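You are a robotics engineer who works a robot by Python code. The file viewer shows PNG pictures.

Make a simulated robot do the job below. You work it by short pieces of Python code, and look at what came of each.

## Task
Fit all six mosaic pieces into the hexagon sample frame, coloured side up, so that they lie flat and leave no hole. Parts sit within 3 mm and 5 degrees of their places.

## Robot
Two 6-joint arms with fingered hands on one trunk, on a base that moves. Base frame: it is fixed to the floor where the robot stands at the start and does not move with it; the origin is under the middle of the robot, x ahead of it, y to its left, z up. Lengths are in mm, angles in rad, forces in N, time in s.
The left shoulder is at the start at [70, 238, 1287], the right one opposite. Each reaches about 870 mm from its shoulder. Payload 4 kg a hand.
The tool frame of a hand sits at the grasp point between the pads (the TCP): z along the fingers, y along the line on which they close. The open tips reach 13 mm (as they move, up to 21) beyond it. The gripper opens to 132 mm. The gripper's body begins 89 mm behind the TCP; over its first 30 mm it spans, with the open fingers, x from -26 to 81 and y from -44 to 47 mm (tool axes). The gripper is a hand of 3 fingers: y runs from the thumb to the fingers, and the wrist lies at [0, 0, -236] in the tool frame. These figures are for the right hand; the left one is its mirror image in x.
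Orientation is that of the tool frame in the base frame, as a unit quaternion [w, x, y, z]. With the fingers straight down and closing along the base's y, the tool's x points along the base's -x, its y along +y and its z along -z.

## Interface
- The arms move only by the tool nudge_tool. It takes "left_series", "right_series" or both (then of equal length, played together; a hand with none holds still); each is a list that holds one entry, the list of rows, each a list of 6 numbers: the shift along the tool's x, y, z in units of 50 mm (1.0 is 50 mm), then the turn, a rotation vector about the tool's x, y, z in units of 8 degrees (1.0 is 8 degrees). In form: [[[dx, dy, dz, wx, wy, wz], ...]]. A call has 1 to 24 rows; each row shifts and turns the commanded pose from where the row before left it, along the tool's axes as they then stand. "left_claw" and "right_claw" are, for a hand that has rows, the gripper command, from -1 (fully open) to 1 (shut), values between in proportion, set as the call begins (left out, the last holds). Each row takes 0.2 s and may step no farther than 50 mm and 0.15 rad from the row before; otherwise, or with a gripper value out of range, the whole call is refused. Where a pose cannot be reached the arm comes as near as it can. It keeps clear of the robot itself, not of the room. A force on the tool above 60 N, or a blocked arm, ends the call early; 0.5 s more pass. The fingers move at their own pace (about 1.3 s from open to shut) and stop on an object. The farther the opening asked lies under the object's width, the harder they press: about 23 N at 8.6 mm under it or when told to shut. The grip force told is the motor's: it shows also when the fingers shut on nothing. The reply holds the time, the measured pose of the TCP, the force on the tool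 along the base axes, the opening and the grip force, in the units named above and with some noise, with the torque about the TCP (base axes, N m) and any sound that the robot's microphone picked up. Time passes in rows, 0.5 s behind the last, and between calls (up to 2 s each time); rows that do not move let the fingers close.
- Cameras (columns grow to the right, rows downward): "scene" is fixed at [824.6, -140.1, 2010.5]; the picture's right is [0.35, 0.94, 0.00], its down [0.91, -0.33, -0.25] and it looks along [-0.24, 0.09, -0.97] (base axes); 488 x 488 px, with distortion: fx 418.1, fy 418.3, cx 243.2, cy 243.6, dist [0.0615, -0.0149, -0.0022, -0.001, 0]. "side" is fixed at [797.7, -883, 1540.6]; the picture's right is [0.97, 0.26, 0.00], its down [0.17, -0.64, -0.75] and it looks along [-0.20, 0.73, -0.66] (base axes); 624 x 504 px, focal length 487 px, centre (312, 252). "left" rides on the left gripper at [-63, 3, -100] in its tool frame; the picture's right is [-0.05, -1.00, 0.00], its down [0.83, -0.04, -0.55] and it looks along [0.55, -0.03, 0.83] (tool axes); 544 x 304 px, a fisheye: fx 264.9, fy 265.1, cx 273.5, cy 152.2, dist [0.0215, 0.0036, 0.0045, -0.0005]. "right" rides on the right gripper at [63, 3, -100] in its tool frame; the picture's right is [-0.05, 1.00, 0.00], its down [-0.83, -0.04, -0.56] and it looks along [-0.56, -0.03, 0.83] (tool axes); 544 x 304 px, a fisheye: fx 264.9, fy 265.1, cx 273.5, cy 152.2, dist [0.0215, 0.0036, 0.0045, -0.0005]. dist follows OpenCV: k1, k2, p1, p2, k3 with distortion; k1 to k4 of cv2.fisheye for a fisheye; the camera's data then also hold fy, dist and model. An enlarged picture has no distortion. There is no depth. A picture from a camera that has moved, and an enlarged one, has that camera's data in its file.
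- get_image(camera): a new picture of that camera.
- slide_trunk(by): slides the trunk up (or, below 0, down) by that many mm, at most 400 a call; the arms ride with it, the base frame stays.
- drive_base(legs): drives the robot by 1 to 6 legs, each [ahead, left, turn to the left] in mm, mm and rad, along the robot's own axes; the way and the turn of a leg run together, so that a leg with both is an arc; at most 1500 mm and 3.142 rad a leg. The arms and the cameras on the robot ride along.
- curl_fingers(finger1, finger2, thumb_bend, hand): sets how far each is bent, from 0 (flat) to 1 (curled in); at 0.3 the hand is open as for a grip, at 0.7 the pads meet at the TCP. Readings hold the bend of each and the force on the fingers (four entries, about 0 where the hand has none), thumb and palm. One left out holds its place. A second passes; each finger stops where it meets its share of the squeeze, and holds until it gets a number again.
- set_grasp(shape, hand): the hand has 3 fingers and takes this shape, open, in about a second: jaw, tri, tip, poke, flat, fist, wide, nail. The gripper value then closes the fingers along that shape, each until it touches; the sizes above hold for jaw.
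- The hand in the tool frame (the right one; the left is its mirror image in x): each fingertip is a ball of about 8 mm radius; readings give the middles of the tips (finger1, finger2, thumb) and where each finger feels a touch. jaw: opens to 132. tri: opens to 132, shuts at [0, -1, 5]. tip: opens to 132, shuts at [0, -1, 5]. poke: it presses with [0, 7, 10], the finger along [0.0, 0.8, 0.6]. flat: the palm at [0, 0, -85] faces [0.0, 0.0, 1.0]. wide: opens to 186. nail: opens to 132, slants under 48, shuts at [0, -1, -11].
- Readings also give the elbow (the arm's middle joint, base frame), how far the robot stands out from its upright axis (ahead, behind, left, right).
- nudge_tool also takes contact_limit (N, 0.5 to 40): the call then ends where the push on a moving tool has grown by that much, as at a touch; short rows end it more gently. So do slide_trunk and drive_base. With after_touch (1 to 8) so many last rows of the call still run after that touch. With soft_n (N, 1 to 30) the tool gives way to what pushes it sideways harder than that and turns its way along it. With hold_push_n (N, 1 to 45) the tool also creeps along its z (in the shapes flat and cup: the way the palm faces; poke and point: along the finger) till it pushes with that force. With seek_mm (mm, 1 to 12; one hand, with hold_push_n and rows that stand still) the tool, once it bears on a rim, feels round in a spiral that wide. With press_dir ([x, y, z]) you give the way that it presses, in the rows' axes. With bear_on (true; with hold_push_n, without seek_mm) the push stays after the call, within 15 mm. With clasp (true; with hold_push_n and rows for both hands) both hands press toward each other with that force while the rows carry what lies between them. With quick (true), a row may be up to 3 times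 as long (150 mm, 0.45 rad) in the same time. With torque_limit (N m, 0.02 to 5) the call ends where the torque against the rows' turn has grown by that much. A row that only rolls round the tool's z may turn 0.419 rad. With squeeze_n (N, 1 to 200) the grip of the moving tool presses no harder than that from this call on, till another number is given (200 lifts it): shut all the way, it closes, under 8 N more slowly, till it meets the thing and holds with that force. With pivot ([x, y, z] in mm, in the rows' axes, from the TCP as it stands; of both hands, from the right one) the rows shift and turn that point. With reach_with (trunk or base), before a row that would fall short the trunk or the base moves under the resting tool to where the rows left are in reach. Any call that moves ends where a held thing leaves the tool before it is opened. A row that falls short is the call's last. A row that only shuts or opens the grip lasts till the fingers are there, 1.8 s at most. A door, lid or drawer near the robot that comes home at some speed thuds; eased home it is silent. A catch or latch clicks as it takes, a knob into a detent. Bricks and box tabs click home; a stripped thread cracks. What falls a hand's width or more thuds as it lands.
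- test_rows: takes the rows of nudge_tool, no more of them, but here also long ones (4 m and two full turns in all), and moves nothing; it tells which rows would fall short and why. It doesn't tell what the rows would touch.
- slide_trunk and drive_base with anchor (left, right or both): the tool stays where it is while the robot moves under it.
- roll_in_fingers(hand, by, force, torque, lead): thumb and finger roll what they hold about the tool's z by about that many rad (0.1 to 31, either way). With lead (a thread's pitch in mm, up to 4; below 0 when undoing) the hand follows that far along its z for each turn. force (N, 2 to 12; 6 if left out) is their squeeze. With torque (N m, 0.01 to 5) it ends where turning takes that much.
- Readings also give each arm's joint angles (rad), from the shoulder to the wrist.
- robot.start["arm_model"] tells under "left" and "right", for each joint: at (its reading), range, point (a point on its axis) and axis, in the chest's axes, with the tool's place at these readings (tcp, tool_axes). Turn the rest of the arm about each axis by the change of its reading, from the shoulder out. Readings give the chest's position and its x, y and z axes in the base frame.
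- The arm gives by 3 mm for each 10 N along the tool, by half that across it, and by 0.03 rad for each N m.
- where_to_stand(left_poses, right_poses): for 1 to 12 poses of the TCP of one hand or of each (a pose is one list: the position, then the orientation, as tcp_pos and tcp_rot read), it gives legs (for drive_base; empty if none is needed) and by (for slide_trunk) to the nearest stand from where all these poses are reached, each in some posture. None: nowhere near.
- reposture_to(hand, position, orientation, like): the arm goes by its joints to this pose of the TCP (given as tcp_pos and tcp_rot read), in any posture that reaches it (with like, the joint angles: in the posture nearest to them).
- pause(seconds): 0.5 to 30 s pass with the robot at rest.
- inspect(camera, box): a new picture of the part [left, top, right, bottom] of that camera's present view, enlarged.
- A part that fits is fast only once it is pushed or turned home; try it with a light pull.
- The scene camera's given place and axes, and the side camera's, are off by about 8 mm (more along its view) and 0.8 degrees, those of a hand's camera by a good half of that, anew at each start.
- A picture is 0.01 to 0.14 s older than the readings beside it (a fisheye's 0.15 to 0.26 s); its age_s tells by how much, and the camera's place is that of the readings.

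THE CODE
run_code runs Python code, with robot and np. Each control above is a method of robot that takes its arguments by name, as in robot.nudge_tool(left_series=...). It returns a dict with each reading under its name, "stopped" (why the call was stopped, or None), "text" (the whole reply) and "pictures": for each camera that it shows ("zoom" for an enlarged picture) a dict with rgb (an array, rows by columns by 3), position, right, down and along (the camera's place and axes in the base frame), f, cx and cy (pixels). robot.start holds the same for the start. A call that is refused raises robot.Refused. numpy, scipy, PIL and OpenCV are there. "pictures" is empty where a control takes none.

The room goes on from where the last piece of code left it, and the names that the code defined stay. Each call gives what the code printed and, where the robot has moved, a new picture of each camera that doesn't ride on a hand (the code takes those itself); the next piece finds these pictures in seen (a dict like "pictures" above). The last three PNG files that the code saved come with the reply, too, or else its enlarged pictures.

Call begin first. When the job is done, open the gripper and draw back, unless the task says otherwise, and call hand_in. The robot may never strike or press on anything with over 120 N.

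Request:
begin()

```text
The code runs in /workdir/runs/start0.
time: 0.0
left_tcp_pos: [631.4, 133.8, 986.4]
left_tcp_rot: [-0.001, 0.0, 1.0, 0.002]
left_contact_force: [0.7, 0.6, -0.2]
left_ft_torque: [0.04, -0.02, -0.02]
left_gripper_width: 131.5
left_grasp_force: 0.1
left_shape: jaw
left_bend: [0.3, 0.3, 0.3]
left_finger forces: [0.0, 0.1, 0.0, 0.0, 0.0, 0.0]
left_fingertips: [[-11.9, 73.5, 5.3], [11.5, 73.5, 4.7], [0.1, -75.3, 3.4]]
left_joint angles: [0.895, -0.213, 0.0, 1.117, -0.147, -2.016, 1.674]
left_elbow: [333.7, 169.3, 1112.8]
right_tcp_pos: [374.0, -343.1, 1065.7]
right_tcp_rot: [-0.001, -0.001, 1.0, 0.001]
right_contact_force: [0.5, 1.0, 0.2]
right_ft_torque: [0.02, -0.02, 0.0]
right_gripper_width: 131.7
right_grasp_force: 0.1
right_shape: jaw
right_bend: [0.3, 0.3, 0.3]
right_finger forces: [0.0, 0.0, 0.0, 0.0, 0.1, 0.0]
right_fingertips: [[12.1, 73.7, 4.2], [-12.6, 74.3, 5.5], [-0.3, -74.5, 4.2]]
right_joint angles: [-0.244, 2.269, 0.0, 2.285, 1.967, -0.935, -0.901]
right_elbow: [148.6, -483.9, 1479.4]
trunk travel left (down, up): [-733.0, 207.0]
robot x, y, heading: [-2.4, -1.1, 0.002]
stands out: [719.0, 235.0, 302.0, 565.0]
chest position: [3.2, -0.6, 1286.5]
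chest axes: [[1.0, 0.0, -0.0028], [0.0, 1.0, 0.001], [0.0028, -0.001, 1.0]]
at 0 s; pictures: scene, side
```

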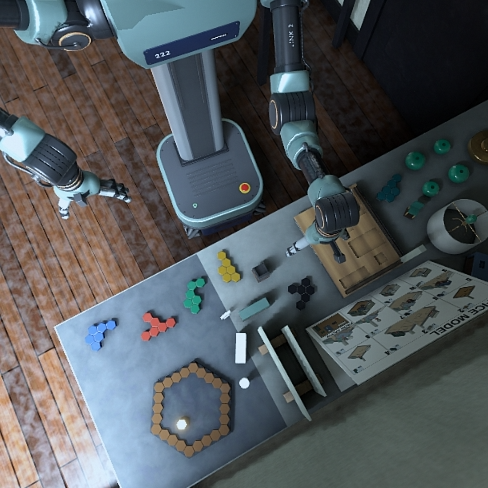

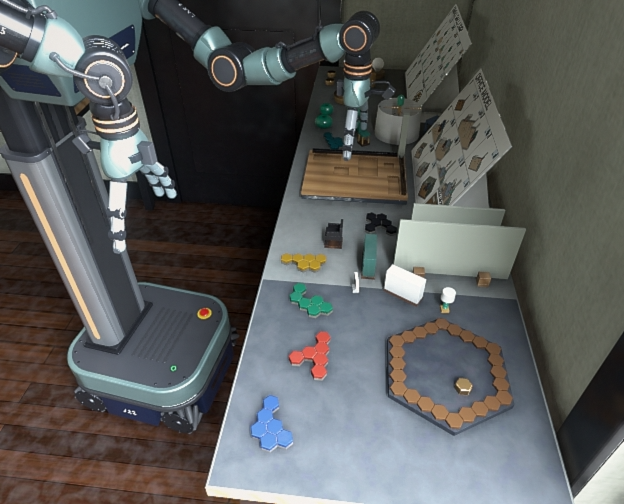

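```python
from PIL import Image
import cv2, json
print(robot.start.keys())
for k,v in robot.start['pictures'].items():
    print(k,{a:b for a,b in v.items() if a!='rgb'})
def save(p,name):
    Image.fromarray(np.asarray(p['rgb']).astype(np.uint8)).save(name)
r=robot.inspect(camera='scene',box=[70,230,270,470]); z=r['pictures']['zoom']; save(z,'a.png'); print({a:b for a,b in z.items() if a!='rgb'}, z['rgb'].shape)
r=robot.inspect(camera='scene',box=[200,130,488,380]); save(r['pictures']['zoom'],'b.png')
r=robot.inspect(camera='side',box=[230,180,550,480]); save(r['pictures']['zoom'],'c.png')
print(robot.start['arm_model'])
```

```text
dict_keys(['stopped', 'text', 'time', 'left_tcp_pos', 'left_tcp_rot', 'left_contact_force', 'left_ft_torque', 'left_gripper_width', 'left_grasp_force', 'left_shape', 'left_bend', 'left_finger forces', 'left_fingertips', 'left_joint angles', 'left_elbow', 'right_tcp_pos', 'right_tcp_rot', 'right_contact_force', 'right_ft_torque', 'right_gripper_width', 'right_grasp_force', 'right_shape', 'right_bend', 'right_finger forces', 'right_fingertips', 'right_joint angles', 'right_elbow', 'trunk travel left (down, up)', 'robot x, y, heading', 'stands out', 'chest position', 'chest axes', 'pictures', 'arm_model'])
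scene {'position': array([ 824.6, -140.1, 2010.5]), 'right': array([0.3459, 0.9383, 0.    ]), 'down': array([ 0.9073, -0.3345, -0.2549]), 'along': array([-0.2392,  0.0882, -0.967 ]), 'f': 418.1, 'cx': 243.2, 'cy': 243.6, 'fy': 418.3, 'dist': array([ 0.0615, -0.0149, -0.0022, -0.001 ,  0.    ]), 'model': 'radial', 'age_s': 0.027}
right {'position': array([ 310. , -340.7, 1165.8]), 'right': array([5.240e-02, 9.986e-01, 7.000e-04]), 'down': array([ 0.8309, -0.044 ,  0.5547]), 'along': array([ 0.5539, -0.0285, -0.832 ]), 'f': 264.9, 'cx': 273.5, 'cy': 152.2, 'fy': 265.1, 'dist': array([ 0.0215,  0.0036,  0.0045, -0.0005]), 'model': 'fisheye', 'age_s': 0.218}
left {'position': array([ 693. ,  136. , 1086.4]), 'right': array([ 0.0538, -0.9985, -0.0017]), 'down': array([-0.8291, -0.0456,  0.5573]), 'along': array([-0.5565, -0.0286, -0.8303]), 'f': 264.9, 'cx': 273.5, 'cy': 152.2, 'fy': 265.1, 'dist': array([ 0.0215,  0.0036,  0.0045, -0.0005]), 'model': 'fisheye', 'age_s': 0.21}
side {'position': array([ 797.7, -883. , 1540.6]), 'right': array([0.9653, 0.2612, 0.    ]), 'down': array([ 0.1722, -0.6364, -0.7519]), 'along': array([-0.1964,  0.7258, -0.6593]), 'f': 486.8, 'cx': 312.0, 'cy': 252.0, 'age_s': 0.029}
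{'position': array([ 824.6, -140.1, 2010.5]), 'right': array([0.3459, 0.9383, 0.    ]), 'down': array([ 0.9073, -0.3345, -0.2549]), 'along': array([-0.2392,  0.0882, -0.967 ]), 'f': 860.8, 'cx': 392.6, 'cy': 27.9, 'age_s': 0.027} (488, 488, 3)
{'left': {'at': [0.89483, -0.21293, 0.0, 1.11614, -0.14731, -2.01638, 1.67412], 'range': [[-1.15192, 2.96706], [-0.40143, 2.56563], [0.0, 0.0], [0.03491, 2.51327], [-2.86234, 2.86234], [-2.00713, 2.00713], [-3.00197, 3.00197]], 'point': [[66.5, 169.2, 0.4], [66.5, 239.0, 0.4], [139.9, 218.6, -58.2], [330.1, 171.1, -171.5], [432.8, 156.0, -154.2], [625.0, 136.2, -60.9], [625.2, 136.2, -115.9]], 'axis': [[0.0, -1.0, 0.001], [0.6235, 0.0008, 0.7818], [0.0, 0.0, 0.0], [-0.1652, -0.9773, 0.1328], [-0.8957, 0.0924, -0.4349], [-0.1029, -0.9947, 0.0007], [-0.0044, 0.0011, 1.0]], 'slides': [False, False, False, False, False, False, False], 'tcp': [626.0, 136.0, -297.3], 'tool_axes': [[-1.0, -0.0003, -0.0044], [-0.0003, 1.0, -0.0011], [0.0044, -0.0011, -1.0]]}, 'right': {'at': [-0.24487, 2.26875, 0.0, 2.28499, 1.96786, -0.93602, -0.89972], 'range': [[-1.15192, 2.96706], [-0.40143, 2.56563], [0.0, 0.0], [0.03491, 2.51327], [-2.86234, 2.86234], [-2.00713, 2.00713], [-3.00197, 3.00197]], 'point': [[66.5, -166.6, 0.8], [66.5, -236.4, 0.9], [81.3, -310.0, 60.9], [144.9, -481.7, 193.9], [231.3, -448.4, 143.8], [367.0, -340.9, 17.1], [367.2, -340.9, -37.9]], 'axis': [[0.0, -1.0, 0.001], [-0.9708, 0.0002, 0.2397], [0.0, 0.0, 0.0], [0.1837, 0.6435, 0.7431], [0.6326, 0.5012, -0.5904], [0.6228, -0.7824, 0.0031], [0.0045, -0.0004, -1.0]], 'slides': [False, False, False, False, False, False, False], 'tcp': [368.0, -341.0, -219.2], 'tool_axes': [[-1.0, -0.0013, -0.0045], [-0.0013, 1.0, -0.0005], [0.0045, -0.0004, -1.0]]}}
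at 0 s; pictures: a.png, b.png, c.png
```

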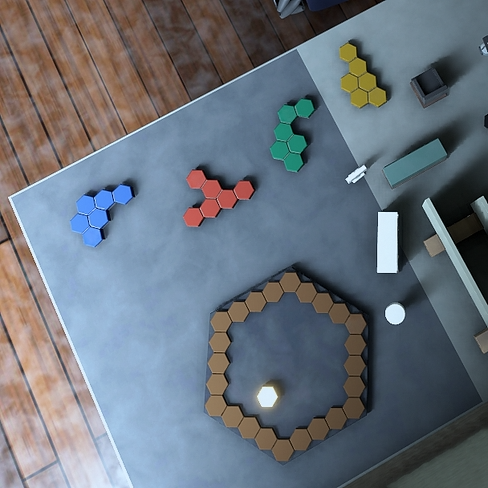

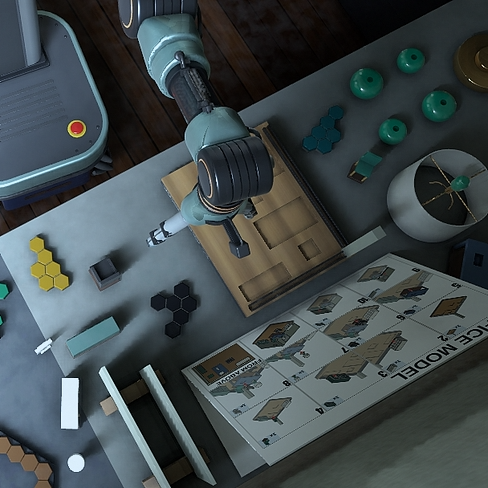

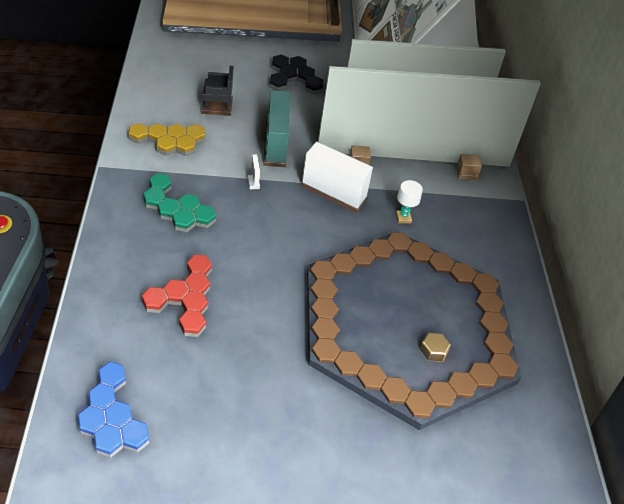

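```python
def up(p,name,s=2,gamma=1.0):
    a=np.asarray(p['rgb']).astype(np.float32)/255
    a=(a**gamma*255).astype(np.uint8)
    a=cv2.resize(a,None,fx=s,fy=s,interpolation=cv2.INTER_CUBIC)
    Image.fromarray(a).save(name)
r=robot.inspect(camera='side',box=[270,190,410,310]); up(r['pictures']['zoom'],'a.png',1.5,0.7)
r=robot.inspect(camera='side',box=[290,60,430,190]); up(r['pictures']['zoom'],'b.png',1.5,0.7)
r=robot.inspect(camera='scene',box=[350,130,470,250]); up(r['pictures']['zoom'],'c.png',1.5,0.6)
```

```text
at 0 s; pictures: a.png, b.png, c.png
```

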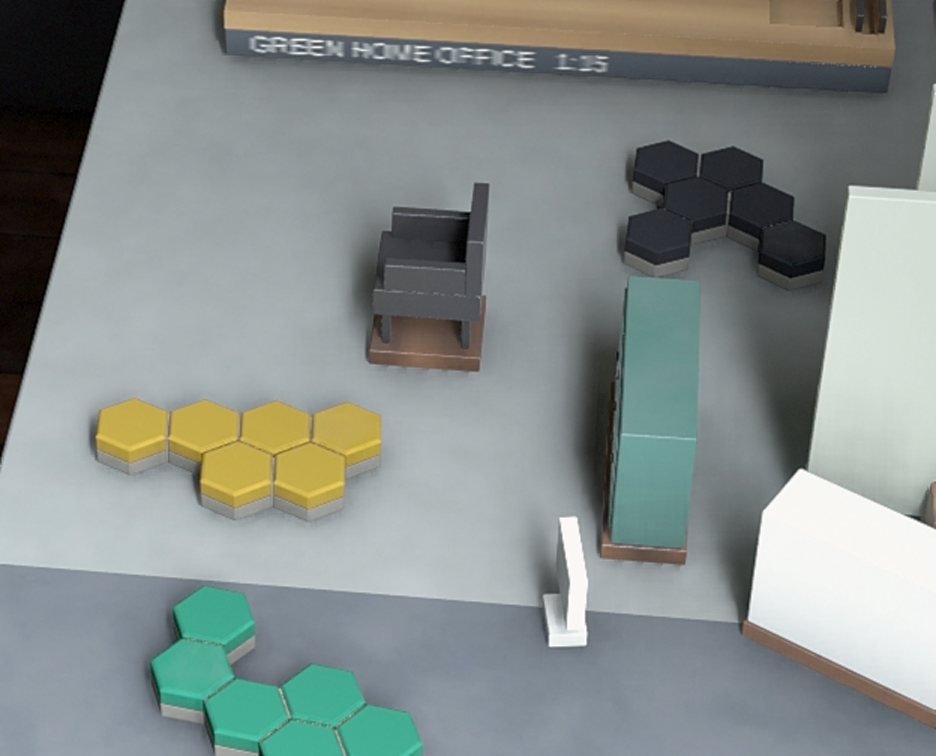

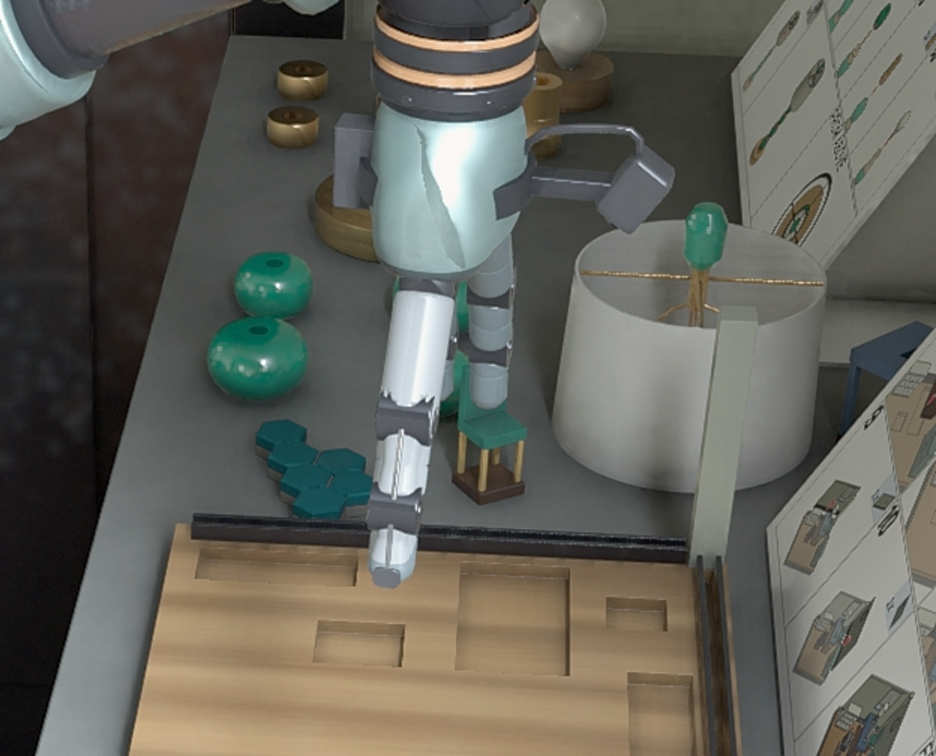

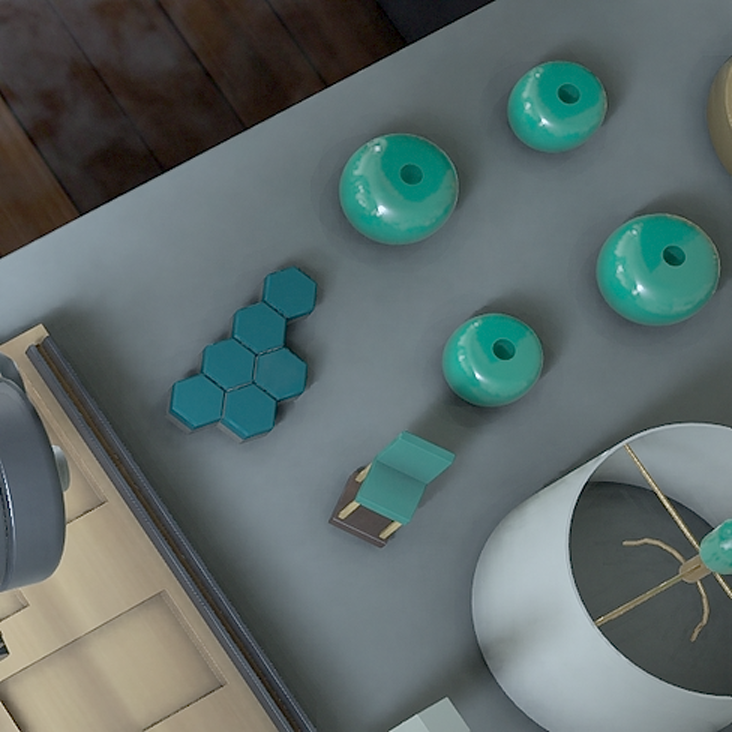

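```python
import os, pickle
from scipy.spatial.transform import Rotation as Rot
def ray(p,uv):
    uv=np.asarray(uv,float).reshape(-1,2)
    K=np.array([[p['f'],0,p['cx']],[0,p.get('fy',p['f']),p['cy']],[0,0,1.]])
    m=p.get('model')
    if m=='fisheye':
        n=cv2.fisheye.undistortPoints(uv.reshape(-1,1,2),K,np.array(p['dist'],float)).reshape(-1,2)
    elif m=='radial':
        n=cv2.undistortPoints(uv.reshape(-1,1,2),K,np.array(p['dist'],float)).reshape(-1,2)
    else:
        n=(uv-[p['cx'],p['cy']])/p['f']
    d=n[:,:1]*p['right']+n[:,1:]*p['down']+p['along']
    return d/np.linalg.norm(d,axis=1,keepdims=True)
def onz(p,uv,z):
    d=ray(p,uv); t=(z-p['position'][2])/d[:,2]
    return p['position']+d*t[:,None]
def proj(p,X):
    X=np.asarray(X,float).reshape(-1,3)-p['position']
    c=np.stack([X@p['right'],X@p['down'],X@p['along']],1)
    K=np.array([[p['f'],0,p['cx']],[0,p.get('fy',p['f']),p['cy']],[0,0,1.]])
    m=p.get('model')
    if m=='fisheye':
        r=np.hypot(c[:,0],c[:,1]); th=np.arctan2(r,c[:,2]); k=p['dist']
        td=th*(1+k[0]*th**2+k[1]*th**4+k[2]*th**6+k[3]*th**8)
        s=td/np.maximum(r,1e-9)
        return np.stack([K[0,0]*c[:,0]*s+K[0,2],K[1,1]*c[:,1]*s+K[1,2]],1)
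    if m=='radial':
        return cv2.projectPoints(c.reshape(-1,1,3),np.zeros(3),np.zeros(3),K,np.array(p['dist'],float))[0].reshape(-1,2)
    return c[:,:2]/c[:,2:]*p['f']+[p['cx'],p['cy']]
def tri(ps,uvs):
    A=np.zeros((3,3));b=np.zeros(3)
    for p,uv in zip(ps,uvs):
        d=ray(p,uv)[0]; M=np.eye(3)-np.outer(d,d); A+=M; b+=M@p['position']
    X=np.linalg.solve(A,b)
    return X,[np.linalg.norm(np.cross(X-p['position'],ray(p,uv)[0])) for p,uv in zip(ps,uvs)]
def zoom(cam,box): return robot.inspect(camera=cam,box=[int(b) for b in box])['pictures']['zoom']
zs1=zoom('scene',[140,355,250,465]); zd1=zoom('side',[375,310,525,440])
up(zs1,'a.png',2); up(zd1,'b.png',1.5)
def ortho(p,x0,x1,y0,y1,z,s=3):
    # picture: up = +x, left = +y
    xs=np.arange(x1,x0,-1/s); ys=np.arange(y1,y0,-1/s)
    XX,YY=np.meshgrid(xs,ys,indexing='ij')
    uv=proj(p,np.stack([XX.ravel(),YY.ravel(),np.full(XX.size,z)],1)).astype(np.float32)
    return cv2.remap(np.asarray(p['rgb']).astype(np.uint8),uv[:,0].reshape(XX.shape),uv[:,1].reshape(XX.shape),cv2.INTER_CUBIC)
```

```text
at 0 s; pictures: a.png, b.png
```

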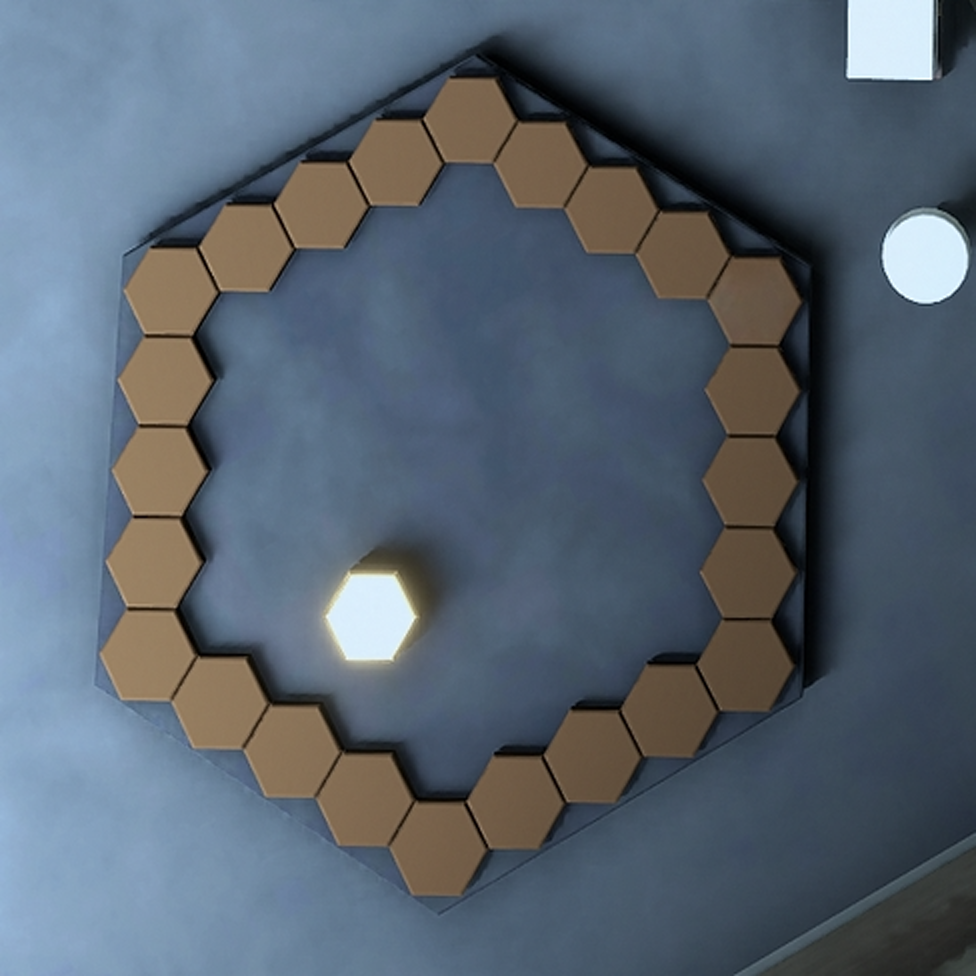

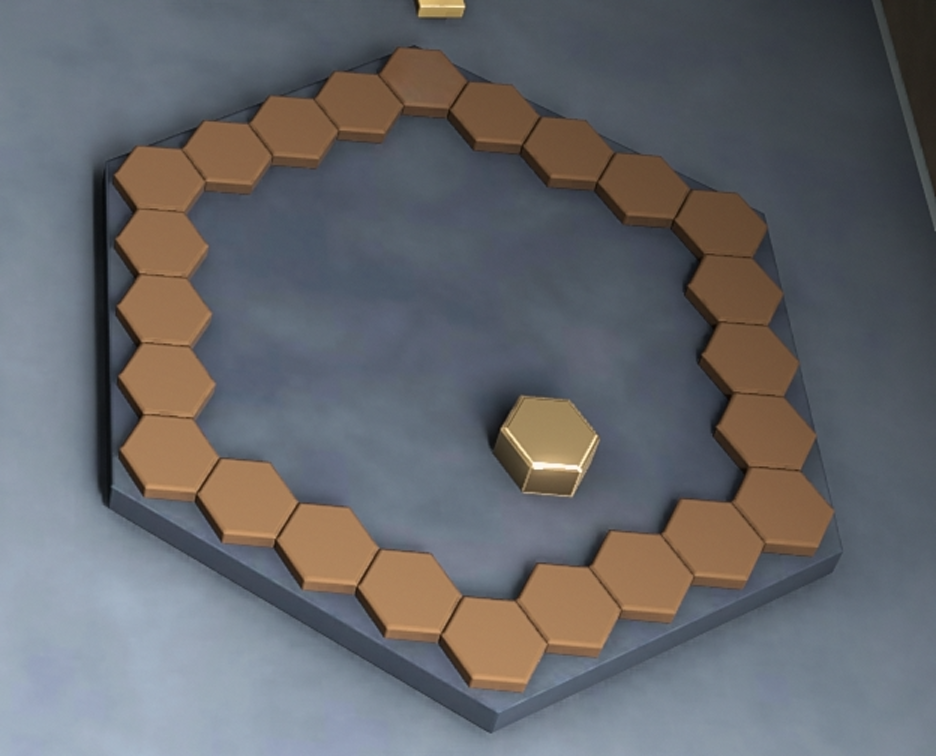

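```python
S=np.array([(756,300),(746,665),(438,847),(148,654),(171,290),(471,118),(371,616)])/2
D=np.array([(424,77),(721,222),(784,506),(493,640),(170,453),(159,177),(549,430)])/1.5
C=[]
for s,d in zip(S,D):
    X,e=tri([zs1,zd1],[s,d]); C.append(X); print(X.round(1),np.round(e,1))
C=np.array(C); print([np.linalg.norm(C[i]-C[(i+1)%6])/4 for i in range(6)], C[:6].mean(0))
zs2=zoom('scene',[75,270,215,410]); zs3=zoom('scene',[170,200,330,360]); zs4=zoom('scene',[330,140,450,260])
zt=C[:6,2].mean()
o=ortho(seen['scene'] if 'seen' in globals() and 'scene' in seen else robot.start['pictures']['scene'],400,1050,-800,500,zt,1)
Image.fromarray(o).save('a.png')
up(zs2,'b.png',2); up(zs3,'c.png',2,0.7)
```

```text
[ 885.6 -215.6  809.8] [4.8 4.8]
[ 981.4 -252.6  810.5] [5.1 5.1]
[ 997.5 -354.3  810.2] [4.4 4.4]
[ 917.7 -419.3  808.9] [4.4 4.4]
[ 821.8 -382.5  808.9] [4.2 4.2]
[ 805.2 -280.5  809.2] [4.6 4.6]
[ 929.4 -351.8  818.4] [4.8 4.8]
[np.float64(25.667129531224475), np.float64(25.73850615503945), np.float64(25.73012043169728), np.float64(25.683674115095382), np.float64(25.818864141583198), np.float64(25.832637413334993)] [ 901.54692189 -317.46205451  809.5630979 ]
at 0 s; pictures: a.png, b.png, c.png
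```

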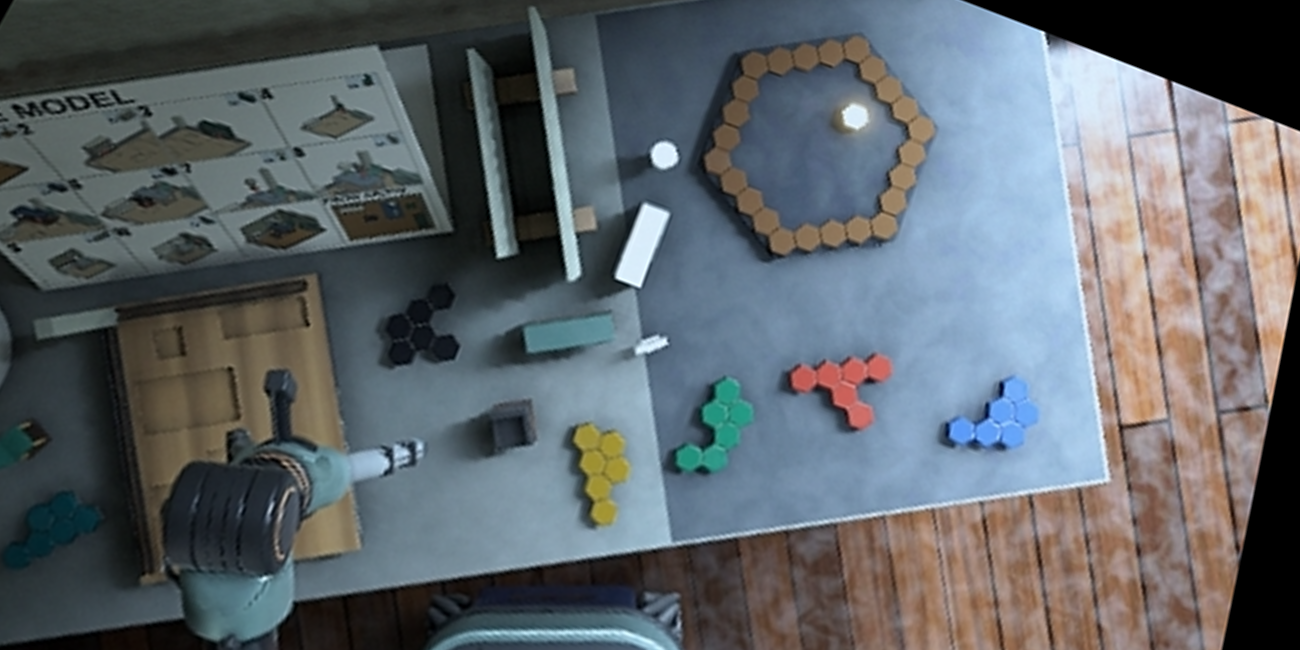

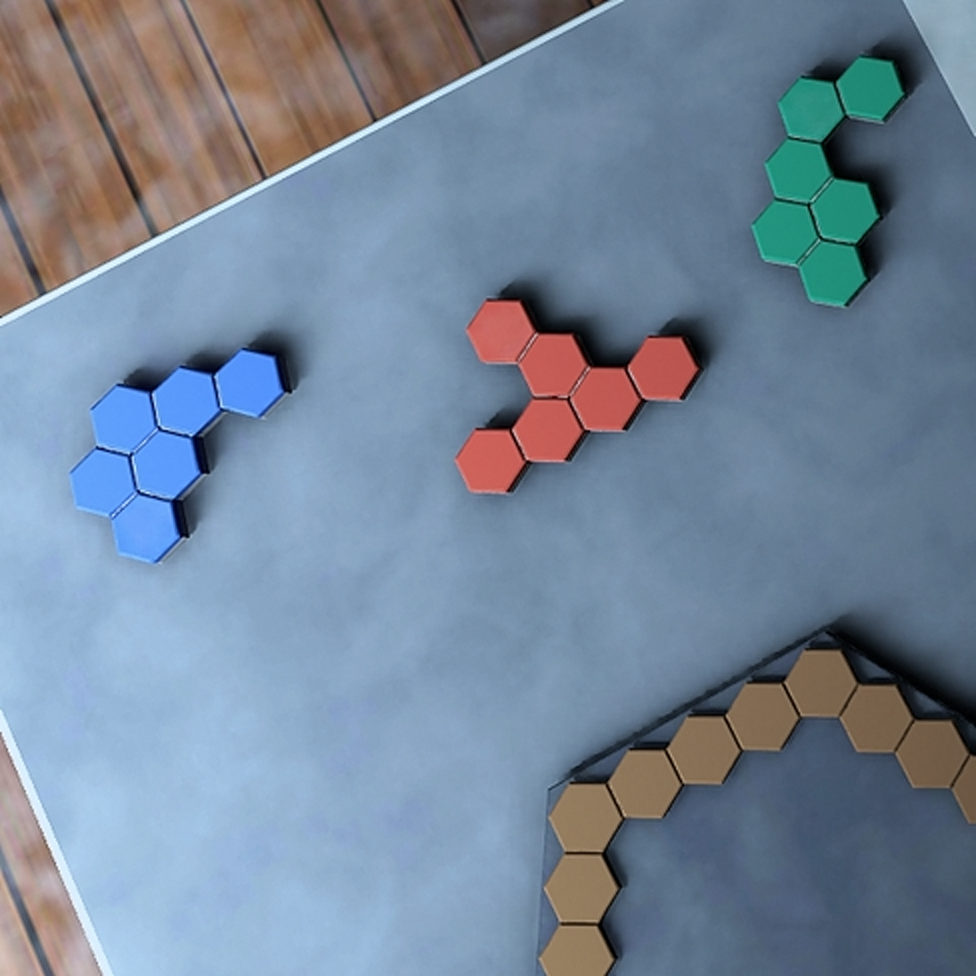

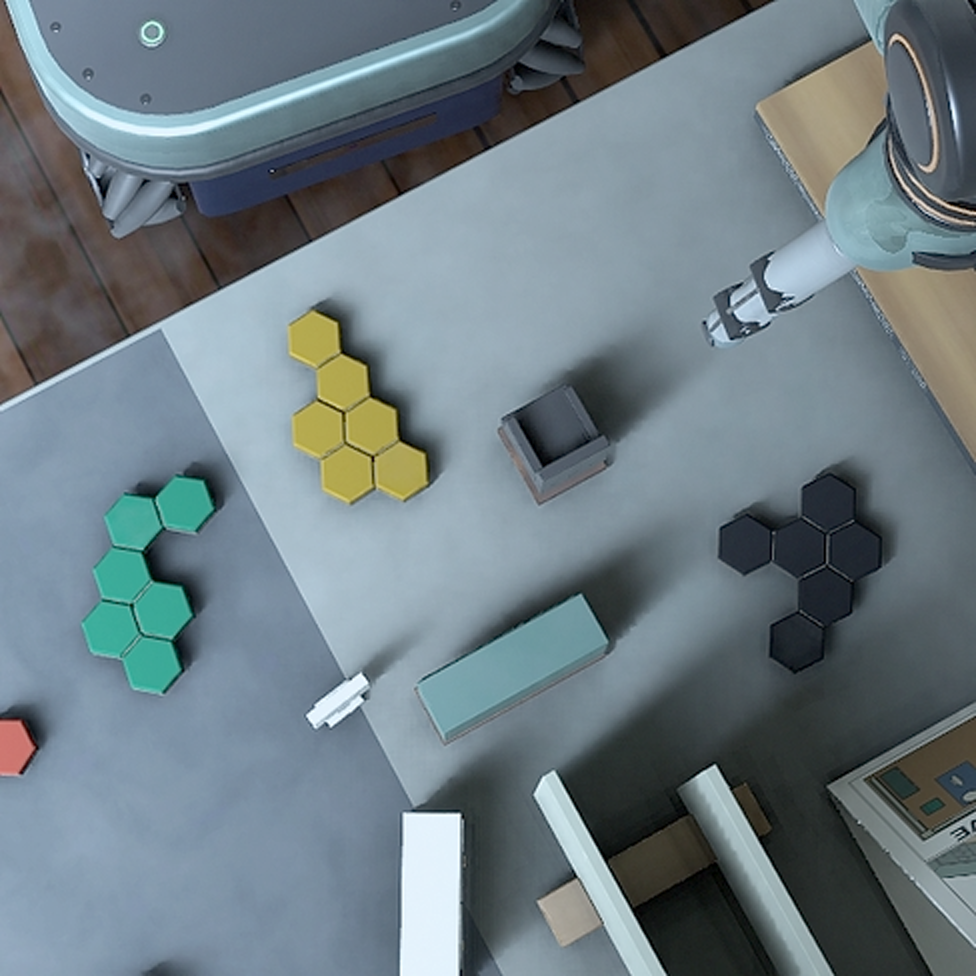

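```python
zs5=zoom('scene',[350,130,470,250])
px={'blue':(zs2,np.array([(250,383),(187,400),(123,417),(166,464),(102,481),(146,529)])/2),
'red':(zs2,np.array([(500,330),(552,364),(604,398),(662,367),(547,428),(489,460)])/2),
'green':(zs2,np.array([(869,88),(810,108),(797,170),(844,210),(785,232),(832,273)])/2),
'yellow':(zs3,np.array([(314,337),(343,381),(371,426),(401,471),(318,427),(347,473)])/2),
'black':(zs3,np.array([(829,500),(855,549),(800,547),(745,544),(825,595),(796,643)])/2),
'teal':(zs5,np.array([(289,292),(259,328),(228,364),(196,401),(280,374),(249,411)])/1.5)}
P=25.75
def lat(q): 
    q=np.asarray(q,float).reshape(-1,2); return np.stack([q[:,0]+q[:,1]/2,q[:,1]*np.sqrt(3)/2],1)
def R2(a): return np.array([[np.cos(a),-np.sin(a)],[np.sin(a),np.cos(a)]])
def fit2(A,B):
    # B ~ s R A + t
    a=A-A.mean(0); b=B-B.mean(0)
    z=np.sum((b[:,0]+1j*b[:,1])*np.conj(a[:,0]+1j*a[:,1]))/np.sum(a**2)
    return abs(z),np.angle(z),B.mean(0)-abs(z)*R2(np.angle(z))@A.mean(0)
pieces={}
for n,(p,uv) in px.items():
    W=onz(p,uv,806)[:,:2]
    d=W[1]-W[0]; a=np.arctan2(d[1],d[0])
    L=(W-W[0])@R2(a)/P
    r=L[:,1]/(np.sqrt(3)/2); q=L[:,0]-r/2
    cells=np.round(np.stack([q,r],1)).astype(int)
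    s,a,t=fit2(lat(cells),W)
    pieces[n]=dict(cells=cells,a=a,t=t,W=W)
    print(n,cells.tolist(),round(s,2),round(np.degrees(a),1),t.round(1),W.mean(0).round(1))
# frame
cor=np.array([(4,0),(4,-4),(0,-4),(-4,0),(-4,4),(0,4)])
s,fa,ft=fit2(lat(cor),C[:6,:2]); print(s,np.degrees(fa),ft)
L=(C[6,:2]-ft)@R2(fa)/s; r=L[1]/(np.sqrt(3)/2); q=L[0]-r/2; print(q,r)
post=(int(round(q)),int(round(r)))
board={(q,r) for q in range(-3,4) for r in range(-3,4) if abs(q+r)<=3}-{post}
def rot60(c,k):
    c=np.array(c)
    for _ in range(k%6): c=np.stack([-c[:,1],c[:,0]+c[:,1]],1)
    return c
pl={}
for n,d in pieces.items():
    pl[n]=[]
    for k in range(6):
        c=rot60(d['cells'],k)
        for o in board:
            S_=frozenset(map(tuple,(c+o).tolist()))
            if S_<=board: pl[n].append((k,o,S_))
sols=[]
def rec(free,left,cur):
    if not left: sols.append(dict(cur)); return
    c=min(free)
    for n in left:
        for k,o,S_ in pl[n]:
            if c in S_ and S_<=free:
                rec(free-S_,left-{n},cur+[(n,(k,o))])
rec(frozenset(board),set(pieces),[])
print(len(sols),sols)
```

```text
blue [[0, 0], [1, 0], [2, 0], [1, 1], [2, 1], [1, 2]] 25.9 -94.4 [ 620.2 -460.4] [ 632.1 -500.3]
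red [[0, 0], [1, 0], [2, 0], [2, 1], [2, -1], [2, -2]] 25.65 38.1 [ 635.1 -359.9] [ 666.6 -344.6]
green [[0, 0], [1, 0], [1, 1], [0, 2], [1, 2], [0, 3]] 25.77 -90.1 [ 592.8 -187.6] [ 622.5 -217.7]
yellow [[0, 0], [1, 0], [2, 0], [3, 0], [2, -1], [3, -1]] 25.94 12.5 [ 537.8 -102.3] [ 581.6 -100.2]
black [[0, 0], [1, 0], [1, -1], [1, -2], [2, -1], [3, -2]] 26.2 6.1 [697.8 100.4] [721.9  80.2]
teal [[0, 0], [1, 0], [2, 0], [3, 0], [1, 1], [2, 1]] 26.13 -61.6 [494.3 485.9] [521.6 451.2]
25.744520402702033 99.03933399414487 [ 901.54692189 -317.46205451]
-0.9936702636343344 -0.9903381147716338
1 [{'red': (3, (-1, 1)), 'blue': (5, (-2, -1)), 'yellow': (0, (-2, 0)), 'black': (1, (-2, 2)), 'green': (1, (3, -1)), 'teal': (4, (2, 0))}]
at 0 s; pictures: 013_zoom.png
```

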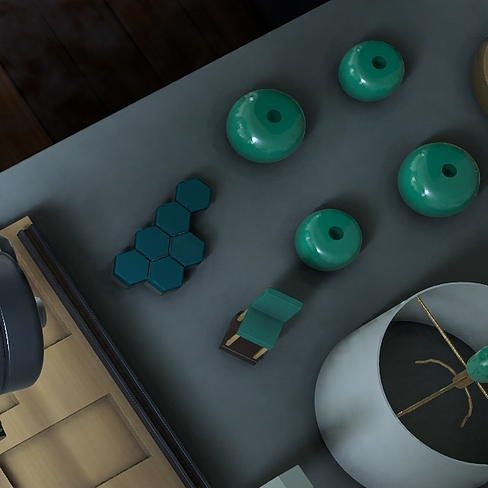

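```python
from PIL import ImageDraw
sol=sols[0]
col={'blue':(60,110,230),'red':(220,70,60),'green':(30,170,120),'yellow':(210,180,40),'black':(40,40,50),'teal':(10,100,120)}
def hexpts(c,a,P=P): return np.array([c+P/np.sqrt(3)*np.array([np.cos(a+np.pi/6+i*np.pi/3),np.sin(a+np.pi/6+i*np.pi/3)]) for i in range(6)])
def wrap(a): return (a+np.pi)%(2*np.pi)-np.pi
im=Image.new('RGB',(900,900),'white'); dr=ImageDraw.Draw(im)
def topx(w): return (450-(w[1]-ft[1])*3.6,450-(w[0]-ft[0])*3.6)
for n,(k,o) in sol.items():
    cs=rot60(pieces[n]['cells'],k)+o; pieces[n]['goal']=cs; pieces[n]['k']=k
    W=lat(cs)*P@R2(fa).T+ft
    for i,w in enumerate(W):
        dr.polygon([topx(h) for h in hexpts(w,fa)],fill=col[n],outline='white'); dr.text(topx(w),f"{i} {tuple(cs[i].tolist())}",fill='white',anchor='mm')
    print(n,'turn',np.degrees(wrap(fa+k*np.pi/3-pieces[n]['a'])).round(1),W.mean(0).round(1))
for q in range(-4,5):
    for r in range(-4,5):
        if max(abs(q),abs(r),abs(q+r))==4 or (q,r)==post:
            w=(lat([(q,r)])*P@R2(fa).T+ft)[0]; dr.polygon([topx(h) for h in hexpts(w,fa)],fill=(150,110,70),outline='white')
im.save('a.png')
im=Image.new('RGB',(1500,400),'white'); dr=ImageDraw.Draw(im)
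for j,(n,d) in enumerate(pieces.items()):
    c=d['W'].mean(0)
    f=lambda w:(125+250*j-(w[1]-c[1])*2.2,200-(w[0]-c[0])*2.2)
    for i,w in enumerate(d['W']):
        dr.polygon([f(h) for h in hexpts(w,d['a'])],fill=col[n],outline='white'); dr.text(f(w),str(i),fill='white',anchor='mm')
im.save('b.png')
r=robot.get_image(camera='right'); up(r['pictures']['right'],'c.png',2)
```

```text
red turn -119.1 [ 879.6 -368.8]
blue turn 133.4 [ 954.3 -341.7]
yellow turn 86.5 [ 910.2 -324.8]
black turn 152.9 [ 849.5 -321.4]
green turn -110.9 [ 874.8 -267.4]
teal turn 40.7 [ 936.2 -275. ]
at 0 s; pictures: a.png, b.png, c.png
```

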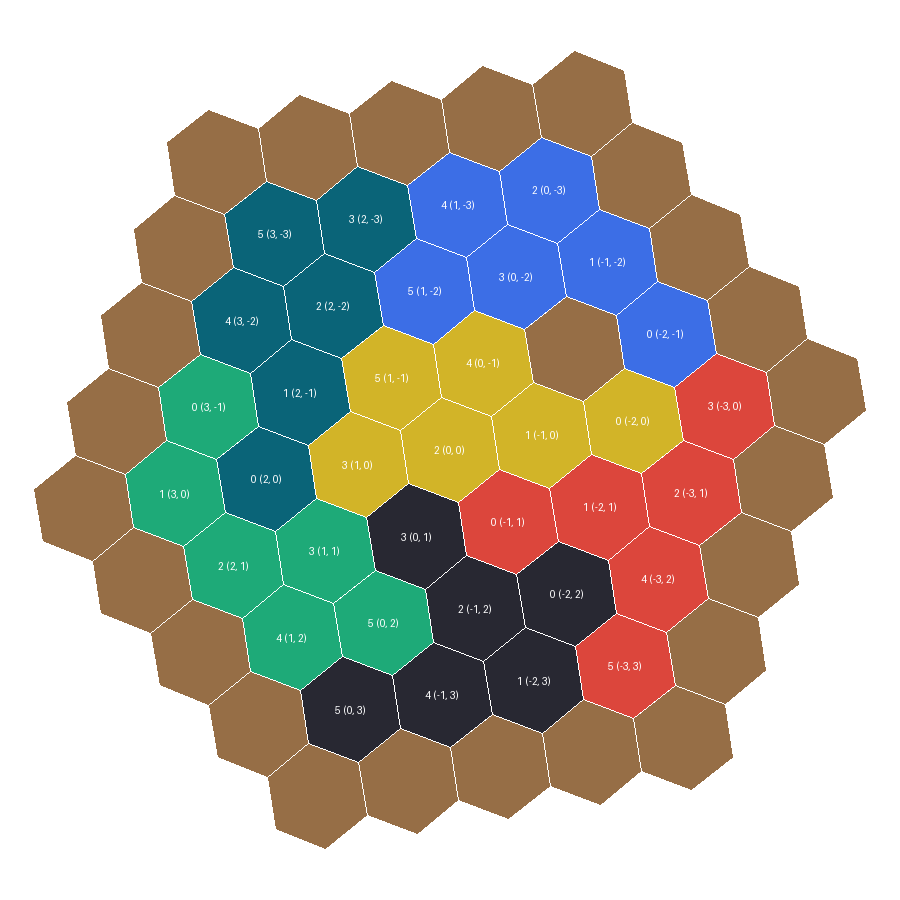

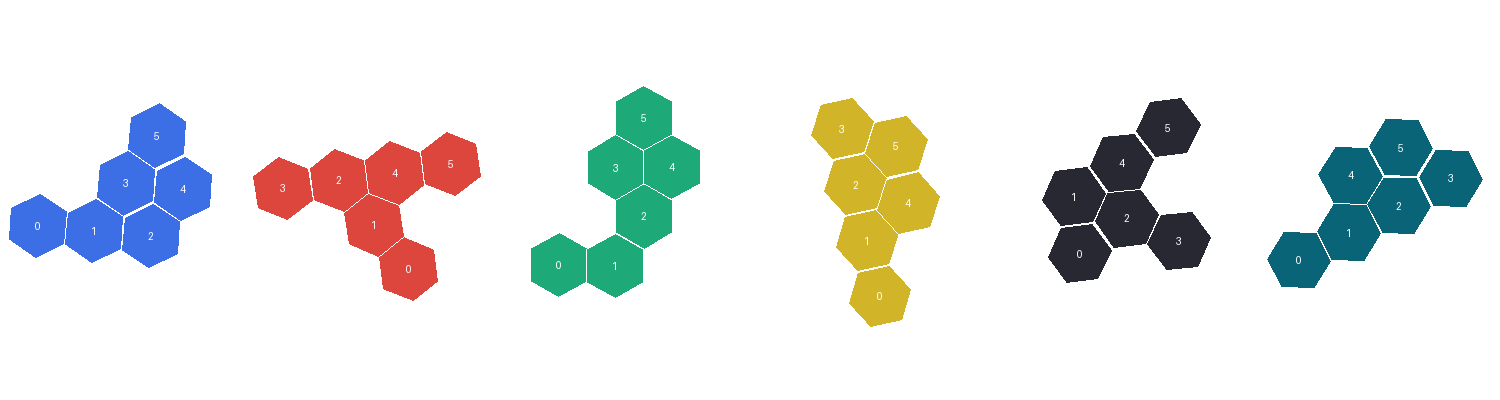

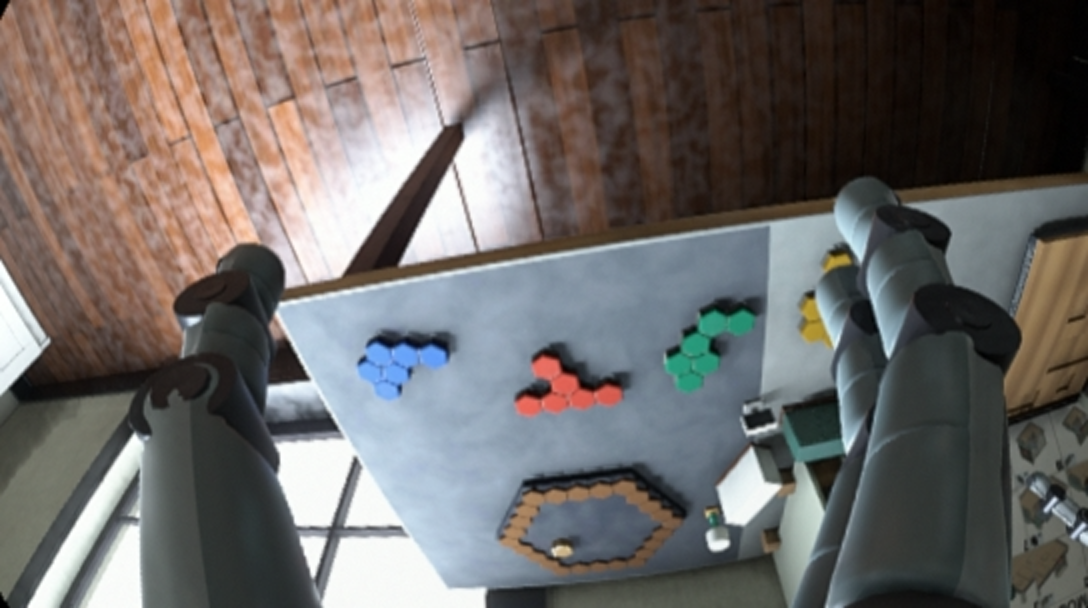

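```python
ST=dict(robot.start)
def upd(r):
    global ST
    ST={**ST,**{k:v for k,v in r.items() if k!='pictures'}}
    return r
def q2R(q): return Rot.from_quat([q[1],q[2],q[3],q[0]]).as_matrix()
def R2q(R):
    q=Rot.from_matrix(R).as_quat(); return [q[3],q[0],q[1],q[2]]
def pose(h): return np.array(ST[h+'_tcp_pos'],float),q2R(ST[h+'_tcp_rot'])
R0=np.diag([-1.,1,-1])
def Rdown(yaw): return Rot.from_euler('z',yaw).as_matrix()@R0
def yawof(R): M=R@R0.T; return np.arctan2(M[1,0]-M[0,1],M[0,0]+M[1,1])
ims=[]
for sh,cl in [('jaw',0.4),('tri',0.4),('tip',0.4),('nail',0.4)]:
    upd(robot.set_grasp(shape=sh,hand='right'))
    r=upd(robot.nudge_tool(right_series=[[[0]*6]*6],right_claw=cl))
    print(sh,r['right_gripper_width'],r['right_fingertips'],r['right_bend'])
    a=robot.get_image(camera='right')['pictures']['right']['rgb']
    b=zoom('side',[60,130,200,270])['rgb']
    ims.append(np.hstack([cv2.resize(a,None,fx=1.4,fy=1.4,interpolation=cv2.INTER_CUBIC),cv2.resize(b,(526,426))]))
Image.fromarray(np.vstack(ims[:2])).save('a.png');Image.fromarray(np.vstack(ims[2:])).save('b.png')
print(r['text'])
z=zoom('side',[430,350,520,440]); up(z,'c.png',1.6)
```

```text
jaw 38.4 [[12.4, 27.1, 6.3], [-11.7, 27.3, 6.1], [0.4, -29.0, 4.3]] [0.58, 0.58, 0.58]
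tri 38.6 [[12.8, 28.8, 4.7], [-11.2, 27.4, 4.6], [-0.5, -28.9, 3.3]] [0.58, 0.58, 0.58]
tip 39.4 [[11.5, 29.0, 4.5], [-12.6, 28.1, 4.6], [0.4, -28.6, 4.5]] [0.58, 0.58, 0.58]
nail 40.1 [[12.1, 28.6, -10.9], [-12.1, 28.3, -10.9], [-0.6, -28.7, -12.1]] [0.62, 0.62, 0.45]
time: 16.8
left_tcp_pos: [631.5, 133.8, 986.5]
left_tcp_rot: [-0.001, 0.0, 1.0, 0.002]
left_contact_force: [-0.6, -0.1, -0.1]
left_mean force: [0.07, -0.18, -0.02]
left_ft_torque: [0.02, 0.02, 0.0]
left_gripper_width: 131.5
left_grasp_force: 0.0
left_shape: jaw
left_bend: [0.3, 0.3, 0.3]
left_finger forces: [0.0, 0.1, 0.0, 0.1, 0.0, 0.0]
left_fingertips: [[-11.9, 73.5, 5.3], [11.5, 73.5, 4.7], [0.1, -75.3, 3.4]]
left_joint angles: [0.897, -0.213, 0.0, 1.114, -0.148, -2.016, 1.674]
left_elbow: [335.6, 172.4, 1114.7]
right_tcp_pos: [371.5, -342.8, 1064.6]
right_tcp_rot: [-0.001, -0.001, 1.0, 0.001]
right_contact_force: [-0.4, -0.7, -0.2]
right_mean force: [-0.13, 0.09, 0.06]
right_ft_torque: [0.03, -0.03, -0.03]
right_gripper_width: 40.1
right_grasp_force: 0.2
right_shape: nail
right_bend: [0.62, 0.62, 0.45]
right_finger forces: [0.0, 0.0, 0.1, 0.0, 0.0, 0.0]
right_fingertips: [[12.1, 28.6, -10.9], [-12.1, 28.3, -10.9], [-0.6, -28.7, -12.1]]
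right_joint angles: [-0.239, 2.262, 0.0, 2.29, 1.965, -0.944, -0.897]
right_elbow: [145.1, -483.4, 1480.5]
right joints allow a turn about the tool's z of: [3.84, -2.094]
trunk travel left (down, up): [-733.0, 207.0]
robot x, y, heading: [-2.4, -1.1, 0.002]
stands out: [719.0, 235.0, 302.0, 567.0]
chest position: [3.2, -0.6, 1286.5]
chest axes: [[1.0, 0.0, -0.0027], [0.0, 1.0, 0.001], [0.0027, -0.001, 1.0]]
at 17 s; pictures: scene, side, a.png, b.png, c.png
```

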